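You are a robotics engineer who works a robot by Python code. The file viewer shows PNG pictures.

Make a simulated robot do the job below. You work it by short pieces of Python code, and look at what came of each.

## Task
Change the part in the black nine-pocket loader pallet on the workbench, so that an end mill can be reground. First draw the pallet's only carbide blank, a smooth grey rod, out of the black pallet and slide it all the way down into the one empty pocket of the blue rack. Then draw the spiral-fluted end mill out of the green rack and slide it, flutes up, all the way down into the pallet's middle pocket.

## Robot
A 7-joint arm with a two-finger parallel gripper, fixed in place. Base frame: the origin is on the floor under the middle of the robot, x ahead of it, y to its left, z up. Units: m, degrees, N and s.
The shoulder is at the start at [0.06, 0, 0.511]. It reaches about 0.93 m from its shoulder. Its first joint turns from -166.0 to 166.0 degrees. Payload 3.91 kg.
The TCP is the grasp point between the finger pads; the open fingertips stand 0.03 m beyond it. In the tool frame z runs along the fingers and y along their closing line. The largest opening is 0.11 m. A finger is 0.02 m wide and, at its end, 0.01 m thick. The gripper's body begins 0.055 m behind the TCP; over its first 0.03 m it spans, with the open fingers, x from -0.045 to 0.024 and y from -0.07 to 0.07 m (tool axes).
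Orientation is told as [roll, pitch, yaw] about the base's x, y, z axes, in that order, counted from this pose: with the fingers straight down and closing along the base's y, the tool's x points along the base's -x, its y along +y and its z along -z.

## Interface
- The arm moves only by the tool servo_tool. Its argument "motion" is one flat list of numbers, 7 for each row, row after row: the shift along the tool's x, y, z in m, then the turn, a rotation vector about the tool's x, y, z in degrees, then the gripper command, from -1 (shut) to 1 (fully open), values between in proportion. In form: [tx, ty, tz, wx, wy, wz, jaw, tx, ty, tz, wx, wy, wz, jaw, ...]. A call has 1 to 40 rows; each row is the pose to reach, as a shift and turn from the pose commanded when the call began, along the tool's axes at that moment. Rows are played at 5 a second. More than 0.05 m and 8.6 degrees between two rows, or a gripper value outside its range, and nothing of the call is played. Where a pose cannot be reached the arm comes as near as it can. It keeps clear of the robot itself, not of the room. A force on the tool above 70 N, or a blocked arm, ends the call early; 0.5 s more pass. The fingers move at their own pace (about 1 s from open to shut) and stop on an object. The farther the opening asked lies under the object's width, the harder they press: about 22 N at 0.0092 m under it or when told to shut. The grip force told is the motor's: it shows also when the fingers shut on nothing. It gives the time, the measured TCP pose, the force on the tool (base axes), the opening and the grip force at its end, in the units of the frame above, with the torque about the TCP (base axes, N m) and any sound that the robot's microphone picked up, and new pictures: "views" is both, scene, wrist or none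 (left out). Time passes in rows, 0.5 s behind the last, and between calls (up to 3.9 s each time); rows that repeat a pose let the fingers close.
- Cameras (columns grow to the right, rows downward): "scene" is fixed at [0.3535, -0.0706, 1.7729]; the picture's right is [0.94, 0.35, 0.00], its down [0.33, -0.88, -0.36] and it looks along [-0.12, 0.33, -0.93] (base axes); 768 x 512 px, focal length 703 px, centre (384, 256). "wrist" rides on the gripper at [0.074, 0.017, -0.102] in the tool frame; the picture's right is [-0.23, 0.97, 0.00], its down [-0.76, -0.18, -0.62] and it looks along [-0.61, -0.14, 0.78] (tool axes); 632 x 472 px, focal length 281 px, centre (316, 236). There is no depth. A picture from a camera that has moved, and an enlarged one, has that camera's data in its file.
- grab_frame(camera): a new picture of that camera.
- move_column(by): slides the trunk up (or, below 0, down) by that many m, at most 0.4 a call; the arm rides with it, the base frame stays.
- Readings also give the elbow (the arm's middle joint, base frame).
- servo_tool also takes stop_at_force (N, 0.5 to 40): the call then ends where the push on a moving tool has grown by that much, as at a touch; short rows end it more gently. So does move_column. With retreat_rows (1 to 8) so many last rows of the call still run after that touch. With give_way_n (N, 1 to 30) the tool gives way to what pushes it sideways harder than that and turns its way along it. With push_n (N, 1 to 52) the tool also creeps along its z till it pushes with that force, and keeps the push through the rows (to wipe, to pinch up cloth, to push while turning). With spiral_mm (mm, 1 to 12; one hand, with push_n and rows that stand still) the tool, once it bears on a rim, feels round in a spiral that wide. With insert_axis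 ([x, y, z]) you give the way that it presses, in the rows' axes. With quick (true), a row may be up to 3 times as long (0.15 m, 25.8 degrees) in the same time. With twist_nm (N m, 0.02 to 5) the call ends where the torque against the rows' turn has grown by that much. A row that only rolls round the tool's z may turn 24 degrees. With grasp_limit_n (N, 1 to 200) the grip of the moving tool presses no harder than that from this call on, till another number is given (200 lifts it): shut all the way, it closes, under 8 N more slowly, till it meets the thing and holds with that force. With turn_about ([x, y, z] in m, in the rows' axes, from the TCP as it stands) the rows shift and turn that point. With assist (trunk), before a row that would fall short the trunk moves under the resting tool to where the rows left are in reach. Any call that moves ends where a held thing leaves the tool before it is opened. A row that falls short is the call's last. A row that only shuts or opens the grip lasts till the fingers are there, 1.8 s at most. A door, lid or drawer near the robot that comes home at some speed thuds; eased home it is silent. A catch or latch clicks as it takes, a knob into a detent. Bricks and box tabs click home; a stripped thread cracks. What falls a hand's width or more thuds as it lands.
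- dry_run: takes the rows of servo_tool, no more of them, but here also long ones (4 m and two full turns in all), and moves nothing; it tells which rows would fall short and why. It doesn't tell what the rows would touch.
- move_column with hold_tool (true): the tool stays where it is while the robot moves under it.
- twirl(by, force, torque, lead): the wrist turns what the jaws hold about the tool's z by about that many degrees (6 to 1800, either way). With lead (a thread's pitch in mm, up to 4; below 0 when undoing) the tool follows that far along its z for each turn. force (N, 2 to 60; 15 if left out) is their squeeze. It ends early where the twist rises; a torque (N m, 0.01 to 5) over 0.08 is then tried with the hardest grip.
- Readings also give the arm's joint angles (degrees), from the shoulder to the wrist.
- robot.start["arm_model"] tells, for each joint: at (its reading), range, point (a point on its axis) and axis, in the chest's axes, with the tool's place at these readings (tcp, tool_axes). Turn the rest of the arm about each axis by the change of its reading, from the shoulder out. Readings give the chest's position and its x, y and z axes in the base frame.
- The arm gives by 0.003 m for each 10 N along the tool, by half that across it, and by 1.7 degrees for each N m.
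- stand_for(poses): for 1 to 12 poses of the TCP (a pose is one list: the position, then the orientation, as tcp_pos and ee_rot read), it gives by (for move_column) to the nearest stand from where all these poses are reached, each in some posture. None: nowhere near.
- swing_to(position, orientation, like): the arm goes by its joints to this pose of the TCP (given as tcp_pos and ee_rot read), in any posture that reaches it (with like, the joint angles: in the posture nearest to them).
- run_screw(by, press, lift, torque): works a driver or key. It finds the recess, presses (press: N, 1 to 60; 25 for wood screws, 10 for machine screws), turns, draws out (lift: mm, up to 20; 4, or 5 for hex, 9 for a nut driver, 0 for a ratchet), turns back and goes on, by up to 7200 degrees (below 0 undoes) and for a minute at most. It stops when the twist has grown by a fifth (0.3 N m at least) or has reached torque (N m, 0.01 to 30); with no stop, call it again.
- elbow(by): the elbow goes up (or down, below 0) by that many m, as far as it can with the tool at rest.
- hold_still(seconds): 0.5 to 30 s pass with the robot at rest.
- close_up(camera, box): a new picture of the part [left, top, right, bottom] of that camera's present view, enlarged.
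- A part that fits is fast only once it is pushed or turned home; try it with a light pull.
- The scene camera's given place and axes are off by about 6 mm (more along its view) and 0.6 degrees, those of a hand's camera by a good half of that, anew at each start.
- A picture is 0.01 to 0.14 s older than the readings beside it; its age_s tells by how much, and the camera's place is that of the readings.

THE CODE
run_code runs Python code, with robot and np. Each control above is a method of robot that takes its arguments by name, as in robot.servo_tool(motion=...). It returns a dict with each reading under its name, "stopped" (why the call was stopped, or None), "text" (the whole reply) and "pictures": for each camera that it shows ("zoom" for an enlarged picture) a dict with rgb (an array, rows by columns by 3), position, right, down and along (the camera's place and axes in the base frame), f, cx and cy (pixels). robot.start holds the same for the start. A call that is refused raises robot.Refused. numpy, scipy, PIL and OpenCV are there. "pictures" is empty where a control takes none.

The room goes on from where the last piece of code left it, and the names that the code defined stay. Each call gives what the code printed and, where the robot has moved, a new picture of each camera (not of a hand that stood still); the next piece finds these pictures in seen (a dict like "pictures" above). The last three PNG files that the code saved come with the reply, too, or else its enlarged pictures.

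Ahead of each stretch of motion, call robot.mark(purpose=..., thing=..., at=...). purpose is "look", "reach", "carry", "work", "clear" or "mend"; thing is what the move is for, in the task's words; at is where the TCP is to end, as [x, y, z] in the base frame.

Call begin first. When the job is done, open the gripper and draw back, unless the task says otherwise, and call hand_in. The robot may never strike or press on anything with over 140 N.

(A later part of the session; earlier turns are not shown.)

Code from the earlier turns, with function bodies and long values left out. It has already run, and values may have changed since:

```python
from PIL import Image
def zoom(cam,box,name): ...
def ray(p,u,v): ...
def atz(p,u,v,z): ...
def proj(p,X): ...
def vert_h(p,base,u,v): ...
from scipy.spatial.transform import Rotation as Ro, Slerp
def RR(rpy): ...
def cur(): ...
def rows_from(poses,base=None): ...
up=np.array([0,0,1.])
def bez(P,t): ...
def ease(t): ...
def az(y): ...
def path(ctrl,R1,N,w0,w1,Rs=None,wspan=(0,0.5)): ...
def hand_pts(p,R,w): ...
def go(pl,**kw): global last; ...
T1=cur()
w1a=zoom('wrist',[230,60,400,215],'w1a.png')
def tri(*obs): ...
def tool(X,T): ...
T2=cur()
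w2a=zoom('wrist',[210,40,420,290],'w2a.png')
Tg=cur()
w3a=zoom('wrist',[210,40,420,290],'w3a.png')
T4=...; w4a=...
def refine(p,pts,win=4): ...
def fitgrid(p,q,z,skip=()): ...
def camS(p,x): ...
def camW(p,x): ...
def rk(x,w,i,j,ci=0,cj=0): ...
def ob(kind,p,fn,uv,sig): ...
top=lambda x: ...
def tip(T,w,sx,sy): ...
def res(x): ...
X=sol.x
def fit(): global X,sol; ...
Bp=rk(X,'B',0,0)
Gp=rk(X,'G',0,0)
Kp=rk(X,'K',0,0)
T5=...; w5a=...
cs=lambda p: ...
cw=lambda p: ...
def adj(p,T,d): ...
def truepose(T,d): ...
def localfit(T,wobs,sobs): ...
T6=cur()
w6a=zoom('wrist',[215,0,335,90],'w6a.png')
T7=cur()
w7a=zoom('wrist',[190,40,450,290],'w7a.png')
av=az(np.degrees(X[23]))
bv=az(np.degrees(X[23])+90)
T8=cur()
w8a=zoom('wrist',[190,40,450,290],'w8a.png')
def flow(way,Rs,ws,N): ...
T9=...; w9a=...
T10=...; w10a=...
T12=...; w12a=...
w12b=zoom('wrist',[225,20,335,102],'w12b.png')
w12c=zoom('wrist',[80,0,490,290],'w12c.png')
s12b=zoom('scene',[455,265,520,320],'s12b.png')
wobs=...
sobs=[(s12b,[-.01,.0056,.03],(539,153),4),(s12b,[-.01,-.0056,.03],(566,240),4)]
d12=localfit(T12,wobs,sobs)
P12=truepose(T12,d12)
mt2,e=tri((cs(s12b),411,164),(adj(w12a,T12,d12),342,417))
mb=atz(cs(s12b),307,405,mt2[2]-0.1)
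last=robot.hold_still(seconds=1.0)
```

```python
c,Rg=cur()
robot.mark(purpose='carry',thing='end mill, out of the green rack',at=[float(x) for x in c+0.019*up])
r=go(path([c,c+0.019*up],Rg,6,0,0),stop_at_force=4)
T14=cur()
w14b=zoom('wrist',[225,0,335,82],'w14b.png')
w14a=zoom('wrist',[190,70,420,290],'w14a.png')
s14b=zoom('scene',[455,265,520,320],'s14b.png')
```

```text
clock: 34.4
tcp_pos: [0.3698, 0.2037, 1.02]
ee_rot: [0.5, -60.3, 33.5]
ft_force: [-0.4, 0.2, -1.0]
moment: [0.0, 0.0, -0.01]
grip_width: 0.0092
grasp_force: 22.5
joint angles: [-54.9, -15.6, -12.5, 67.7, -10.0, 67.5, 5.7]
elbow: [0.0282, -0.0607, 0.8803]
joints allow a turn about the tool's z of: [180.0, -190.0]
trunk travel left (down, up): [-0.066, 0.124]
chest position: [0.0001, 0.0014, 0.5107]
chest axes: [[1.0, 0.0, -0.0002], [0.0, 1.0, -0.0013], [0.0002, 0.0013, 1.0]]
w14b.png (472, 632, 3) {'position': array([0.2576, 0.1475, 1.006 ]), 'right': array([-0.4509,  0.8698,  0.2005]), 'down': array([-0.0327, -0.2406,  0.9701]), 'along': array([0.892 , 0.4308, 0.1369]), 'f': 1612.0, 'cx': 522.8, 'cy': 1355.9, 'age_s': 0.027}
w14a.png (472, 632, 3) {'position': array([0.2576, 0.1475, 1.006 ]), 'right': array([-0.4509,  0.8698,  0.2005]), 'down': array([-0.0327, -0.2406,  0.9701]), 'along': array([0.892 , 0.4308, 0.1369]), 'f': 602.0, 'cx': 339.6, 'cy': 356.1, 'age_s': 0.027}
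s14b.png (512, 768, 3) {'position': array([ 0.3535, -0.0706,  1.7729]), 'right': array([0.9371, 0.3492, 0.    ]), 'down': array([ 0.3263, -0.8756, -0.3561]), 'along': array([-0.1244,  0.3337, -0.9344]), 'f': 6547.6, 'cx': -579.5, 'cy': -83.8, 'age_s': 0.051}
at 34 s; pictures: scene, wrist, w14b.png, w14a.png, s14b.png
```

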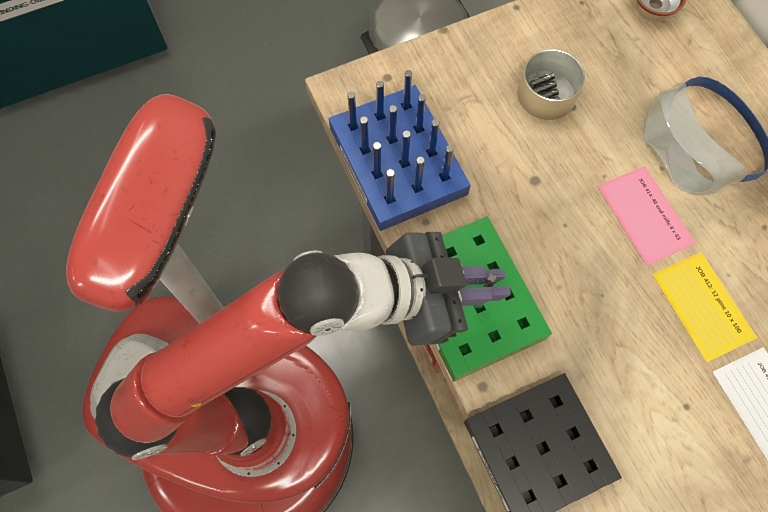

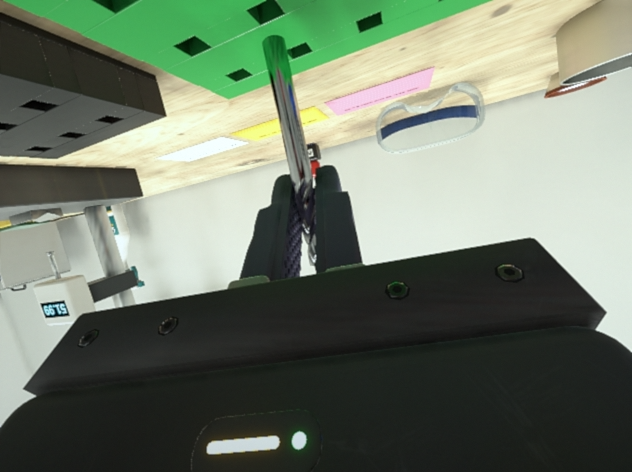

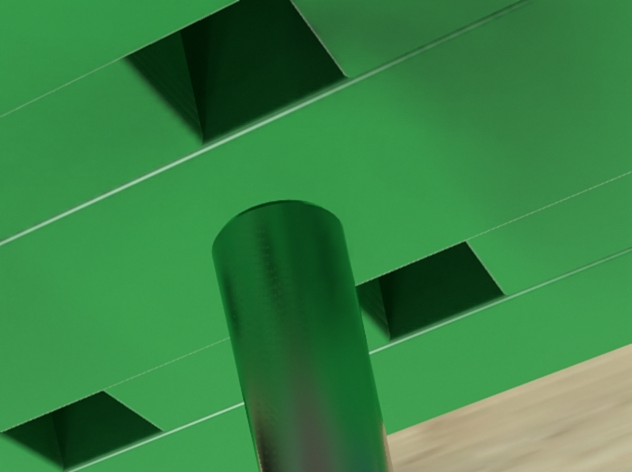

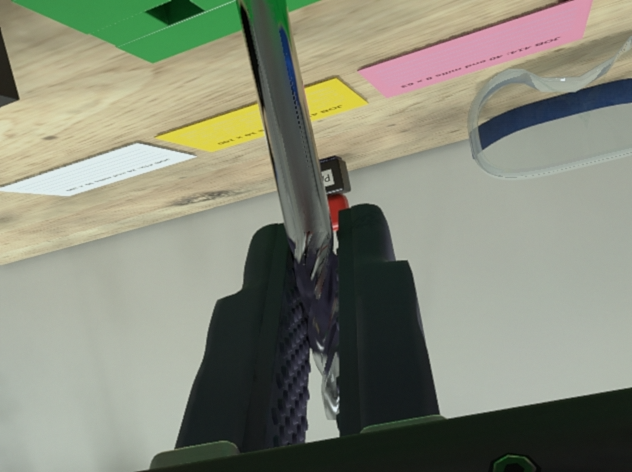

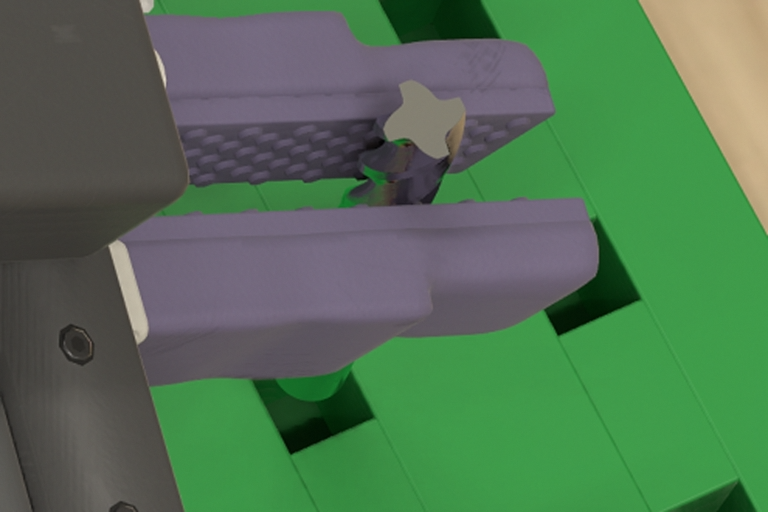

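```python
wobs=[(w14b,rk(X,'G',*c_),uv,3) for c_,uv in [((0,0,-1,-1),(124,57)),((0,0,1,-1),(202,145)),((0,0,1,1),(347,77)),((1,0,-1,1),(467,241)),((1,0,1,1),(506,295)),((1,0,1,-1),(390,341)),((1,-1,-1,1),(104,390)),((1,-1,1,1),(164,430))]]
wobs+=[(seen['wrist'],rk(X,'G',*ij),uv,1) for ij,uv in [((0,-1),(192.5,46)),((1,1),(369,22))]]
sobs=[(s14b,[-.01,.0056,.03],(556,111),4),(s14b,[-.01,-.0056,.03],(584,199),4)]
d14=localfit(T14,wobs,sobs);P14=truepose(T14,d14)
mb,e=tri((cs(s14b),314,368.5),(adj(w14b,T14,d14),278,238));print('bot',mb-Gp,e,tool(mb,P14))
mtop=atz(cs(s14b),425,119.5,mb[2]+0.0995);print('top-bot',mtop-mb,proj(adj(w14a,T14,d14),mtop))
mbt=tool(mb,P14);mtt=tool(mtop,P14)
c,Rn=cur()
RK2=Ro.from_euler('z',-3,degrees=True).as_matrix()@Rn
tK=Kp+0.008*up-RK2@mbt;print(tK)
pl=path([c,c+0.25*(tK-c)+0.004*up,np.r_[(c+0.9*(tK-c))[:2],c[2]+0.002],tK],RK2,14,0,0)
d=robot.dry_run(motion=rows_from(pl+[(tK-0.035*up,RK2,0)]))['text'];print(d)
if d.startswith('every') and max(e)<0.001 and np.linalg.norm((mtop-mb)[:2])<0.002:
    robot.mark(purpose='carry',thing="end mill, to the pallet's middle pocket",at=[float(x) for x in tK])
    r=go(pl)
    T15=cur()
    w15b=zoom('wrist',[215,0,335,90],'w15b.png')
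    w15a=zoom('wrist',[120,0,470,280],'w15a.png')
    s15a=zoom('scene',[500,400,600,485],'s15a.png')
    Image.fromarray((255*(w15b['rgb']/255.)**0.55).astype(np.uint8)).save('w15b.png')
```

```text
d [0.0001 0.002  0.0001] [0.56 0.21 0.16] res [-0.6 -0.4  1.3 -0.2  0.5  0.3 -0.7 -1.1  0.1 -0.1  0.6 -0.  -1.1  0.3 -0.1  1.   0.6  1.1  1.  -0.3 -0.2 -0.4 -0.4 -1.2  0.   0.5  0.   0.8  0.3
  0.2]
bot [-0.00126108 -0.00065711  0.01281492] [0.0001, 0.0001] [ 0.06443648 -0.00123812  0.04625497]
top-bot [-0.00007033  0.00060022  0.0995    ] [353.76618254 407.46838274]
[0.49107649 0.07112482 1.01534897]
every row is in reach
clock: 38.2
tcp_pos: [0.491, 0.0716, 1.0168]
ee_rot: [0.3, -60.0, 30.8]
ft_force: [-0.3, -0.6, -1.3]
moment: [0.01, 0.06, 0.0]
grip_width: 0.0092
grasp_force: 21.5
joint angles: [-54.6, -4.6, -51.0, 56.8, 22.6, 71.7, -25.0]
elbow: [0.0807, -0.0194, 0.8883]
joints allow a turn about the tool's z of: [190.0, -170.0]
trunk travel left (down, up): [-0.066, 0.124]
chest position: [0.0004, 0.0012, 0.5107]
chest axes: [[1.0, 0.0, -0.0009], [0.0, 1.0, -0.001], [0.0009, 0.001, 1.0]]
w15b.png (472, 632, 3) {'position': array([0.375 , 0.0232, 1.0032]), 'right': array([-0.4027,  0.8936,  0.198 ]), 'down': array([-0.0443, -0.235 ,  0.971 ]), 'along': array([0.9143, 0.3822, 0.1343]), 'f': 1471.5, 'cx': 531.0, 'cy': 1237.7, 'age_s': 0.031}
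w15a.png (472, 632, 3) {'position': array([0.375 , 0.0232, 1.0032]), 'right': array([-0.4027,  0.8936,  0.198 ]), 'down': array([-0.0443, -0.235 ,  0.971 ]), 'along': array([0.9143, 0.3822, 0.1343]), 'f': 473.0, 'cx': 351.4, 'cy': 397.8, 'age_s': 0.031}
s15a.png (512, 768, 3) {'position': array([ 0.3535, -0.0706,  1.7729]), 'right': array([0.9371, 0.3492, 0.    ]), 'down': array([ 0.3263, -0.8756, -0.3561]), 'along': array([-0.1244,  0.3337, -0.9344]), 'f': 4236.7, 'cx': -615.9, 'cy': -867.4, 'age_s': 0.021}
at 38 s; pictures: scene, wrist, w15a.png, s15a.png, w15b.png
```

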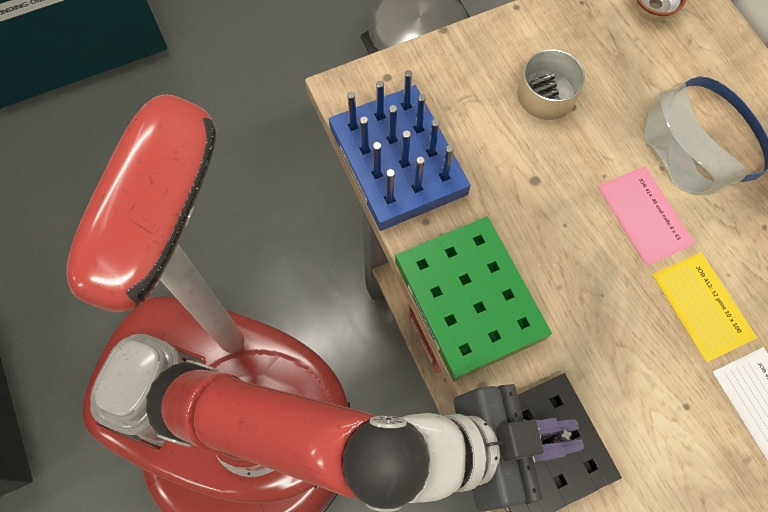

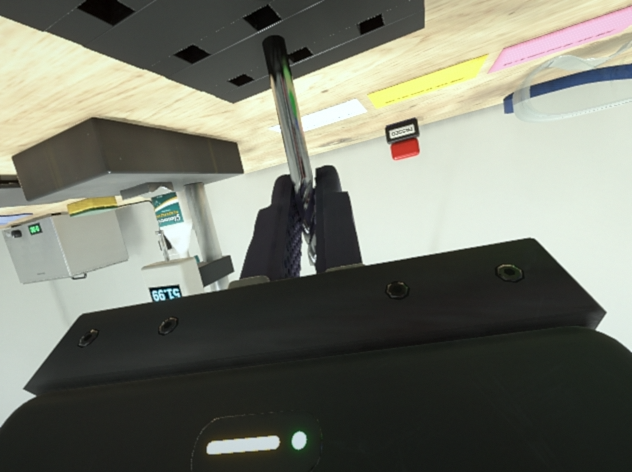

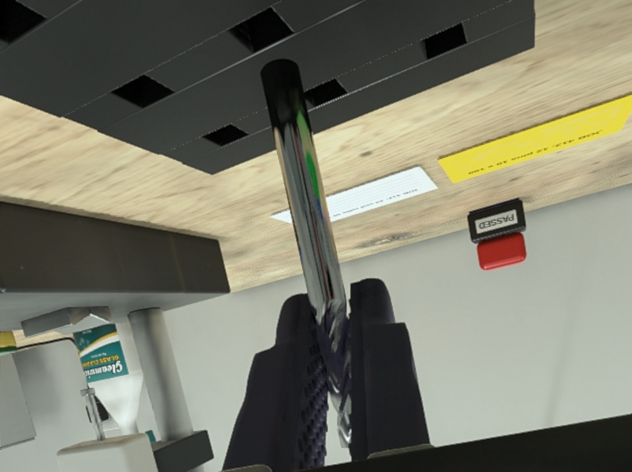

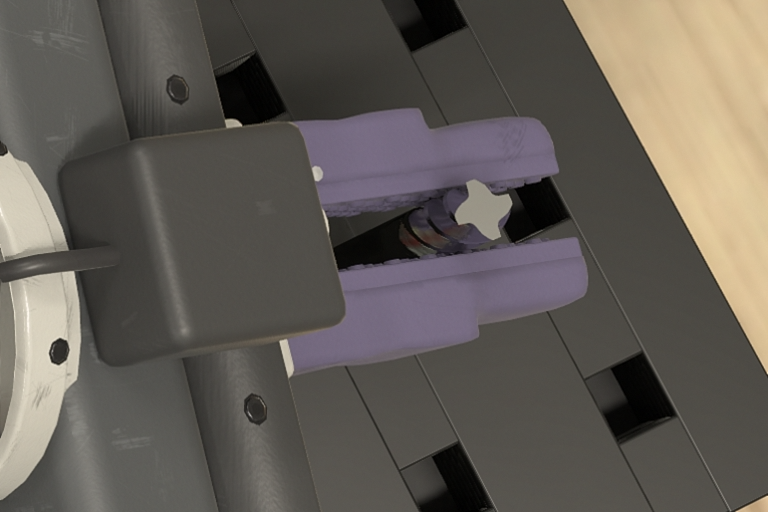

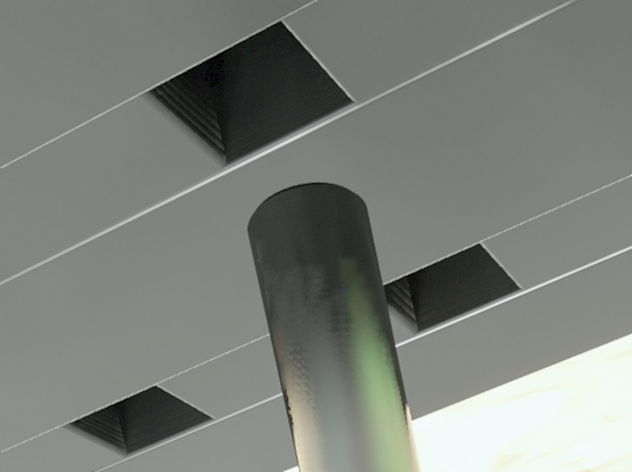

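```python
wobs=[(w15b,rk(X,'K',*c_),uv,3) for c_,uv in [((0,0,-1,-1),(147,92)),((0,0,1,-1),(226,167)),((0,0,1,1),(356,103)),((0,0,-1,1),(282,19)),((1,0,-1,1),(481,241)),((1,0,1,1),(523,290)),((1,0,1,-1),(417,334)),((1,-1,-1,1),(157,384)),((1,-1,1,1),(215,419)),((1,-1,-1,-1),(68,423)),((1,-1,1,-1),(125,455))]]
wobs+=[(w15a,rk(X,'K',*ij),uv,1.5) for ij,uv in [((0,-1),(142.5,91.5)),((1,1),(445.5,41))]]
sobs=[(s15a,[-.01,.0056,.03],(559,173),3),(s15a,[-.01,-.0056,.03],(578,238),3),(s15a,mtt,(484,210),3)]
d15=localfit(T15,wobs,sobs);P15=truepose(T15,d15)
b15=P15[0]+P15[1]@mbt;print('bot',b15-Kp,(b15-Kp)@av,(b15-Kp)@bv,proj(adj(w15b,T15,d15),b15),'axis',P15[1]@(mtt-mbt))
```

```text
d [0.     0.0002 0.0002] [-0.02 -0.05  0.16] res [-1.2 -0.4  1.1 -0.3  0.2  0.2 -0.6 -0.1 -0.3  0.2  0.4  0.4  1.1  0.  -1.  -0.3  0.3 -0.  -1.7 -0.1  1.4 -0.   0.5  0.  -0.4  1.   0.   0.8 -0.2
  0.6 -0.3  0.2  0.   0.   0.1 -0.  -0.1  0.2]
bot [-0.00026325  0.00031563  0.00963414] 3.4331328998065337e-05 0.00040956750747589546 [283.69873776 220.50075829] axis [-0.00008277  0.0020312   0.09948107]
at 38 s; pictures: none, as the robot has not moved
```

```python
def CF(p): return p['position'],np.stack([p['right'],p['down'],p['along']],1)
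C14=CF(adj(w14b,T14,d14));mbc=tool(mb,C14);mtc=tool(mtop,C14);print(mbc,'depth from width',1471.5*0.01/122)
d15=localfit(T15,wobs,[]);C15=CF(adj(w15b,T15,d15))
b15=C15[0]+C15[1]@mbc;t15=C15[0]+C15[1]@mtc
print('bot',b15-Kp,(b15-Kp)@av,(b15-Kp)@bv,proj(adj(w15b,T15,d15),b15))
print('top',t15-Kp,atz(cs(s15a),484,210,t15[2])-Kp)
for T,p in [(T1,w1a),(T2,w2a),(Tg,w3a),(T4,w4a),(T5,w5a),(T6,w6a),(T7,w7a),(T8,w8a),(T9,w9a),(T10,w10a),(T12,w12a),(T14,w14a),(T15,w15a)]: print(tool(p['position'],T).round(4))
```

```text
[-0.01865401 -0.08451189  0.12181684] depth from width 0.12061475409836066
d [-0.     -0.0004  0.0003] [ 0.25 -0.01  0.23] res [-0.9 -0.2  1.2 -0.2  0.3  0.2 -0.3 -0.  -0.4 -0.1  0.2 -0.   1.  -0.2 -1.  -0.2  0.3 -0.  -1.7  0.1  1.3  0.1  0.7  0.4 -0.6  0.5 -0.  -0.1  0.1
  0.4 -0.   0.3]
bot [-0.00111597  0.00184244  0.0097926 ] 0.000499858458203905 0.0020952566448028728 [305.49808382 216.91168428]
top [-0.00133813  0.00334876  0.10928871] [-0.00025856  0.0024585   0.10928871]
[ 0.0738  0.018  -0.1001]
[ 0.0741  0.0162 -0.1008]
[ 0.0745  0.0171 -0.1018]
[ 0.0746  0.0166 -0.1018]
[ 0.0756  0.017  -0.0993]
[ 0.0753  0.0172 -0.101 ]
[ 0.075   0.0173 -0.1011]
[ 0.0737  0.0179 -0.1013]
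[ 0.0738  0.0178 -0.1016]
[ 0.0731  0.0169 -0.102 ]
[ 0.0728  0.017  -0.1004]
[ 0.0739  0.0159 -0.1011]
[ 0.074   0.0184 -0.1009]
at 38 s; pictures: none, as the robot has not moved
```

```python
c,Rn=cur()
t=c+np.array([0.0009,-0.0021,-0.007])
robot.mark(purpose='carry',thing="end mill, to the pallet's middle pocket",at=[float(x) for x in t])
r=go(path([c,np.r_[t[:2],c[2]-0.002],t],Rn,4,0,0),stop_at_force=4)
T16=cur();print(t)
s16a=zoom('scene',[500,400,600,485],'s16a.png')
w16b=zoom('wrist',[215,0,335,90],'w16b.png')
Image.fromarray((255*(w16b['rgb']/255.)**0.55).astype(np.uint8)).save('w16b.png')
```

```text
clock: 39.5
tcp_pos: [0.491, 0.0708, 1.0098]
ee_rot: [0.1, -60.0, 30.8]
ft_force: [-0.6, -1.0, -0.5]
moment: [0.01, 0.02, -0.02]
grip_width: 0.0092
grasp_force: 22.0
joint angles: [-60.2, -6.8, -52.9, 59.3, 18.5, 69.6, -23.6]
elbow: [0.0769, -0.0342, 0.8858]
joints allow a turn about the tool's z of: [200.0, -180.0]
trunk travel left (down, up): [-0.066, 0.124]
chest position: [0.0005, 0.0012, 0.5102]
chest axes: [[1.0, 0.0, -0.0009], [0.0, 1.0, -0.0009], [0.0009, 0.0009, 1.0]]
[0.4919 0.0695 1.0098]
s16a.png (512, 768, 3) {'position': array([ 0.3535, -0.0706,  1.7729]), 'right': array([0.9371, 0.3492, 0.    ]), 'down': array([ 0.3263, -0.8756, -0.3561]), 'along': array([-0.1244,  0.3337, -0.9344]), 'f': 4236.7, 'cx': -615.9, 'cy': -867.4, 'age_s': 0.052}
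w16b.png (472, 632, 3) {'position': array([0.3753, 0.021 , 0.9961]), 'right': array([-0.4025,  0.8937,  0.1982]), 'down': array([-0.0439, -0.2351,  0.9709]), 'along': array([0.9144, 0.3821, 0.1338]), 'f': 1471.5, 'cx': 531.0, 'cy': 1237.7, 'age_s': 0.028}
at 40 s; pictures: scene, wrist, s16a.png, w16b.png
```

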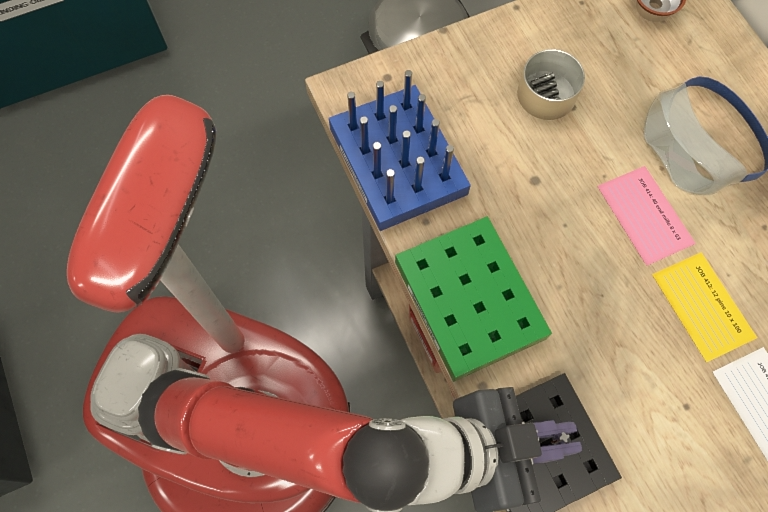

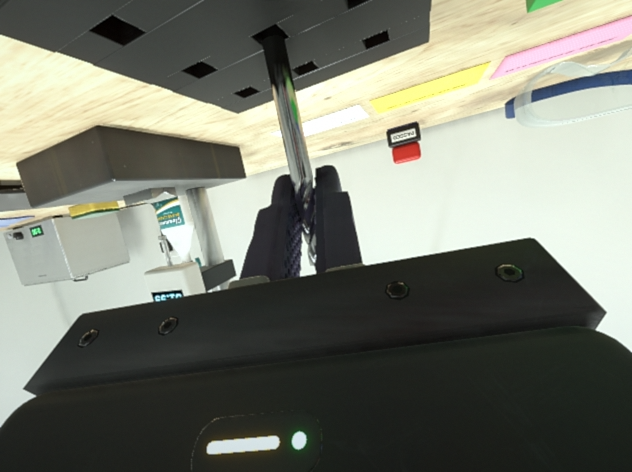

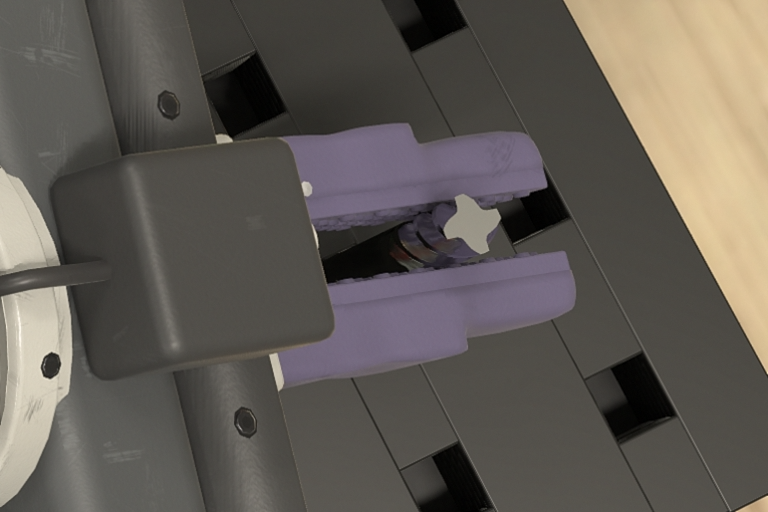

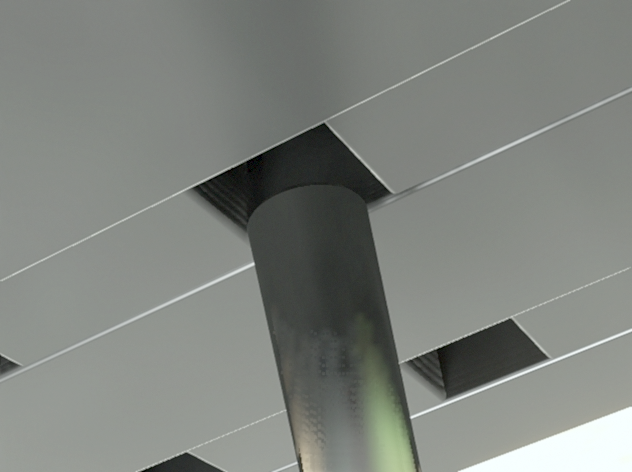

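```python
wobs=[(w16b,rk(X,'K',*c_),uv,3) for c_,uv in [((0,0,-1,-1),(190,188)),((0,0,1,1),(394,194)),((0,0,-1,1),(325,122)),((1,0,-1,1),(512,316)),((1,0,1,1),(551,359)),((1,0,1,-1),(445,400)),((1,-1,-1,1),(188,452))]]
wobs+=[(seen['wrist'],rk(X,'K',*ij),uv,1) for ij,uv in [((0,-1),(200,70)),((1,1),(376,39.5)),((-1,-1),(118,30))]]
d16=localfit(T16,wobs,[]);C16=CF(adj(w16b,T16,d16))
b16=C16[0]+C16[1]@mbc;t16=C16[0]+C16[1]@mtc
off=b16-Kp;print('bot',off,off@av,off@bv);print('top',t16-Kp,atz(cs(s16a),472,224,t16[2])-Kp)
if np.linalg.norm(off[:2])<0.0015:
    c,Rn=cur();dxy=-0.7*np.r_[off[:2],0]
    steps=[(0.6,0.0004),(1,0.0012),(1,0.0022),(1,0.0033),(1,0.0047),(1,0.007),(1,0.0105),(1,0.0145),(1,0.0185),(1,0.022),(1,0.0245),(1,0.026),(1,0.027),(1,0.028),(1,0.0288),(1,0.0296),(1,0.0304),(1,0.0312)]
    robot.mark(purpose='carry',thing="end mill, down into the pallet's middle pocket",at=[float(x) for x in c+dxy-0.028*up])
    r=go([(c+f*dxy-z*up,Rn,0) for f,z in steps],stop_at_force=4)
    T17=cur()
    w17a=zoom('wrist',[190,70,420,290],'w17a.png')
    s17a=zoom('scene',[500,400,600,485],'s17a.png')
```

```text
d [-0.      0.0003  0.0003] [0.09 0.08 0.33] res [-0.8 -0.3  0.4  0.2 -0.1 -0.8 -0.6  0.1  0.2  0.3  1.   0.3 -1.2 -0.6  0.3 -0.1  0.7  0.7  0.7  0.9 -0.   0.1  0.1  0.1  0.1  0.5]
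bot [-0.00096289  0.00010545  0.002579  ] -0.0006112818638532184 0.0007514084227299387
top [-0.00099608  0.00187282  0.10205854] [-0.0001152   0.00089146  0.10205854]
clock: 43.3
tcp_pos: [0.4915, 0.0704, 0.9827]
ee_rot: [0.2, -59.9, 30.8]
ft_force: [0.1, 0.2, -1.0]
moment: [-0.01, 0.01, 0.01]
grip_width: 0.0092
grasp_force: 21.9
joint angles: [-58.5, -11.5, -46.4, 68.1, 12.7, 63.4, -22.2]
elbow: [0.0559, -0.0561, 0.8845]
joints allow a turn about the tool's z of: [200.0, -180.0]
trunk travel left (down, up): [-0.066, 0.124]
chest position: [0.0004, 0.0011, 0.5102]
chest axes: [[1.0, 0.0, -0.0008], [0.0, 1.0, -0.0008], [0.0008, 0.0008, 1.0]]
stopped in row 16: the force on the tool changed by as much as was asked; the commanded pose now lies on the row's line, as far along as the tool got
w17a.png (472, 632, 3) {'position': array([0.3757, 0.0205, 0.97  ]), 'right': array([-0.4022,  0.894 ,  0.1974]), 'down': array([-0.0437, -0.2342,  0.9712]), 'along': array([0.9145, 0.382 , 0.1332]), 'f': 602.0, 'cx': 339.6, 'cy': 356.1, 'age_s': 0.045}
s17a.png (512, 768, 3) {'position': array([ 0.3535, -0.0706,  1.7729]), 'right': array([0.9371, 0.3492, 0.    ]), 'down': array([ 0.3263, -0.8756, -0.3561]), 'along': array([-0.1244,  0.3337, -0.9344]), 'f': 4236.7, 'cx': -615.9, 'cy': -867.4, 'age_s': 0.035}
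at 43 s; pictures: scene, wrist, w17a.png, s17a.png
```

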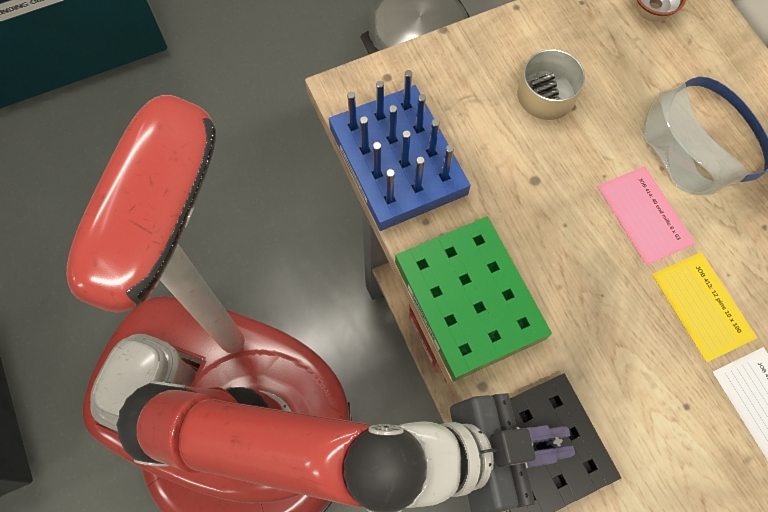

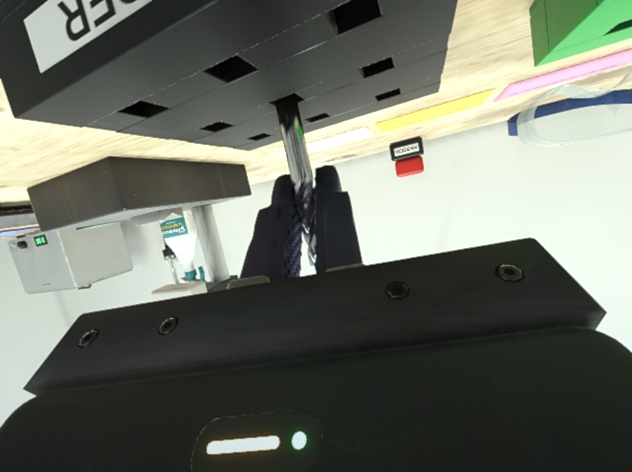

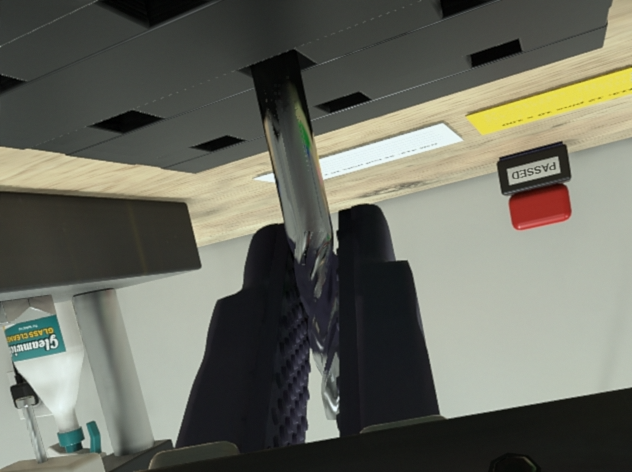

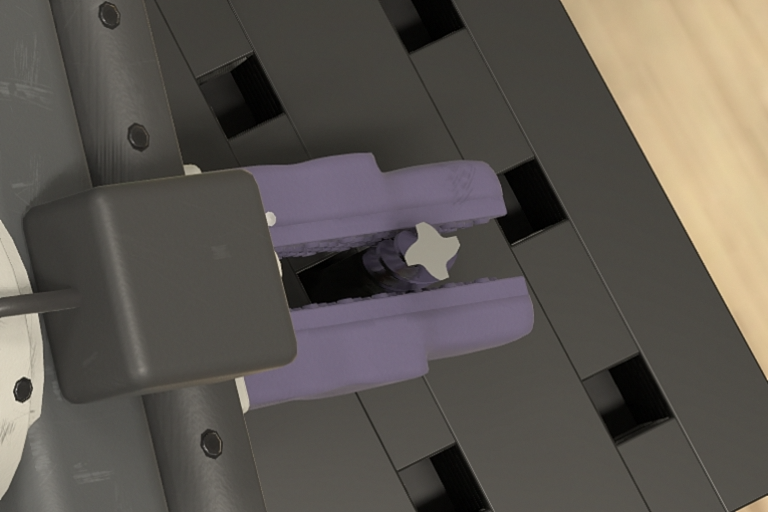

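```python
c,Rn=cur()
end=c-0.105*az(31)+0.05*up
pl=[(c,Rn,0.035)]+path([c,end],Rn,10,0.035,0.11,wspan=(0,0.7))
d=robot.dry_run(motion=rows_from(pl))['text'];print(d)
if d.startswith('every'):
    robot.mark(purpose='clear',thing="end mill in the pallet's middle pocket",at=[float(x) for x in end])
    r=go(pl)
    T18=cur()
    w18a=zoom('wrist',[220,40,400,200],'w18a.png')
    s18a=zoom('scene',[500,400,600,485],'s18a.png')
    s18b=zoom('scene',[310,60,490,240],'s18b.png')
```

```text
every row is in reach
clock: 46.5
tcp_pos: [0.3999, 0.016, 1.0314]
ee_rot: [-0.2, -60.2, 31.0]
ft_force: [-0.4, 0.6, 0.1]
moment: [0.01, -0.01, 0.0]
grip_width: 0.1101
grasp_force: 0.1
joint angles: [-52.7, -19.8, -36.7, 62.4, 5.5, 75.7, -18.2]
elbow: [0.0231, -0.0923, 0.8728]
joints allow a turn about the tool's z of: [200.0, -180.0]
trunk travel left (down, up): [-0.066, 0.124]
chest position: [0.0001, 0.0009, 0.5102]
chest axes: [[1.0, 0.0, -0.0002], [0.0, 1.0, -0.0004], [0.0002, 0.0004, 1.0]]
w18a.png (472, 632, 3) {'position': array([ 0.2857, -0.0336,  1.0187]), 'right': array([-0.4024,  0.8944,  0.1951]), 'down': array([-0.0486, -0.2336,  0.9711]), 'along': array([0.9142, 0.3813, 0.1374]), 'f': 827.7, 'cx': 333.7, 'cy': 578.2, 'age_s': 0.023}
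s18a.png (512, 768, 3) {'position': array([ 0.3535, -0.0706,  1.7729]), 'right': array([0.9371, 0.3492, 0.    ]), 'down': array([ 0.3263, -0.8756, -0.3561]), 'along': array([-0.1244,  0.3337, -0.9344]), 'f': 4236.7, 'cx': -615.9, 'cy': -867.4, 'age_s': 0.046}
s18b.png (512, 768, 3) {'position': array([ 0.3535, -0.0706,  1.7729]), 'right': array([0.9371, 0.3492, 0.    ]), 'down': array([ 0.3263, -0.8756, -0.3561]), 'along': array([-0.1244,  0.3337, -0.9344]), 'f': 2000.7, 'cx': 338.5, 'cy': 557.5, 'age_s': 0.046}
at 46 s; pictures: scene, wrist, w18a.png, s18a.png, s18b.png
```

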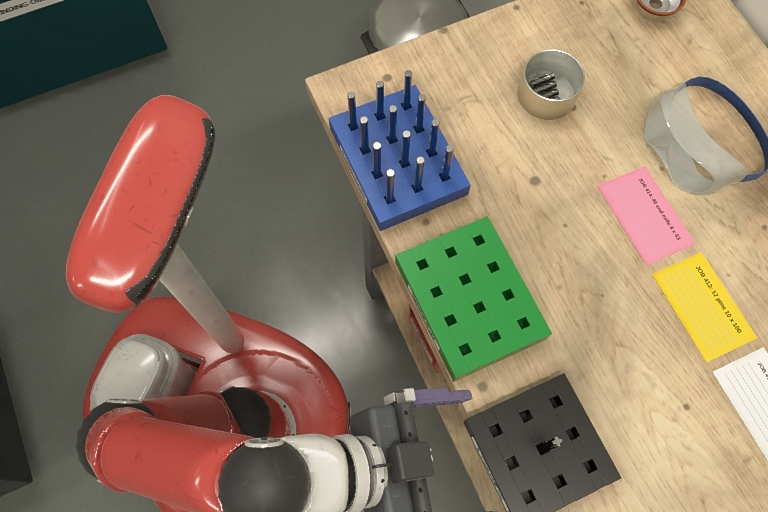

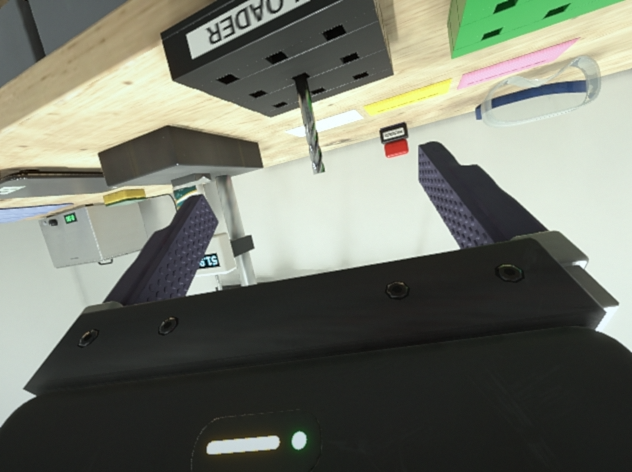

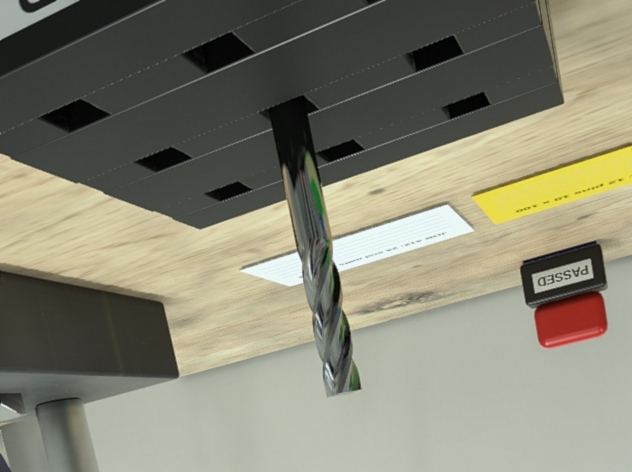

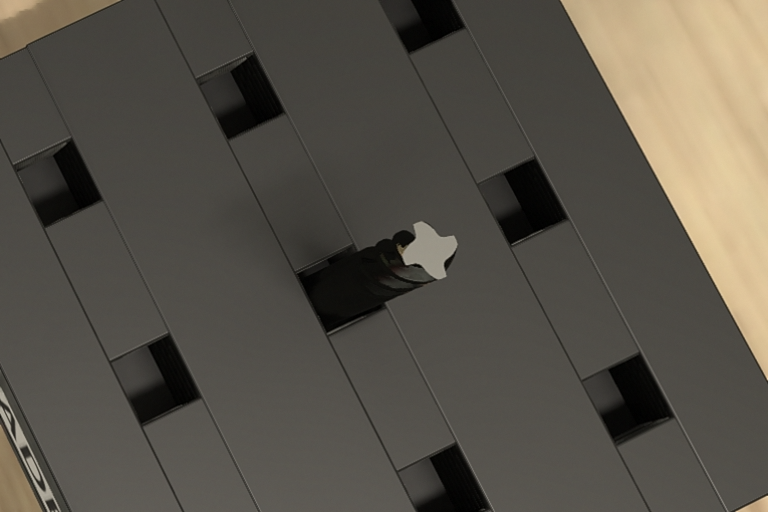

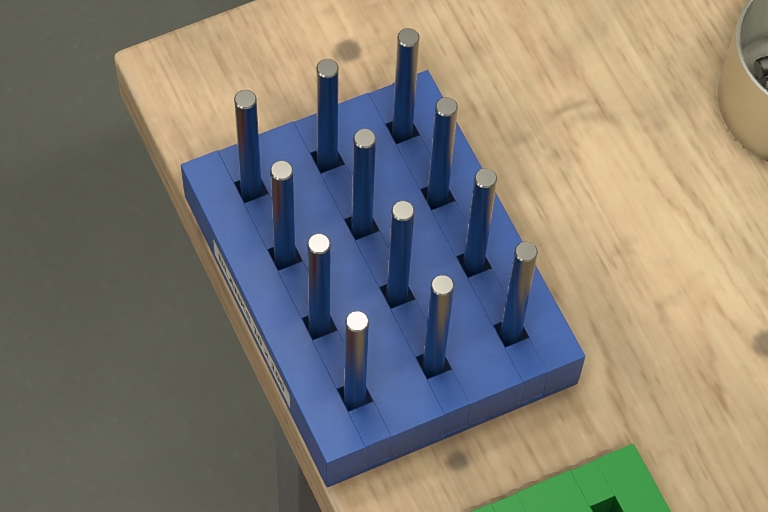

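```python
tp,e=tri((cs(s18a),429.5,250.5),(cw(w18a),344,392));pk,e2=tri((cs(s18a),340,289),(cw(w18a),289,109));print('end mill top over pocket mouth',tp-pk,e,e2)
print('pallet shift',atz(cs(s18a),340,289,X[12])-Kp)
print('blank',vert_h(cs(s18b),Bp,357.5,321)[0]-X[12],'neighbours',vert_h(cs(s18b),rk(X,'B',1,0),442.5,285)[0]-X[12],vert_h(cs(s18b),rk(X,'B',0,1),319,243.5)[0]-X[12])
```

```text
end mill top over pocket mouth [-0.0002469  -0.00047933  0.07542722] [0.0009, 0.0009] [0.0011, 0.0011]
pallet shift [-0.00045313 -0.00043424  0.        ]
blank 0.07432847086419658 neighbours 0.0759638333417606 0.07609969312882259
at 46 s; pictures: none, as the robot has not moved
```

Request:
hand_in()

```text
Handed in.
```

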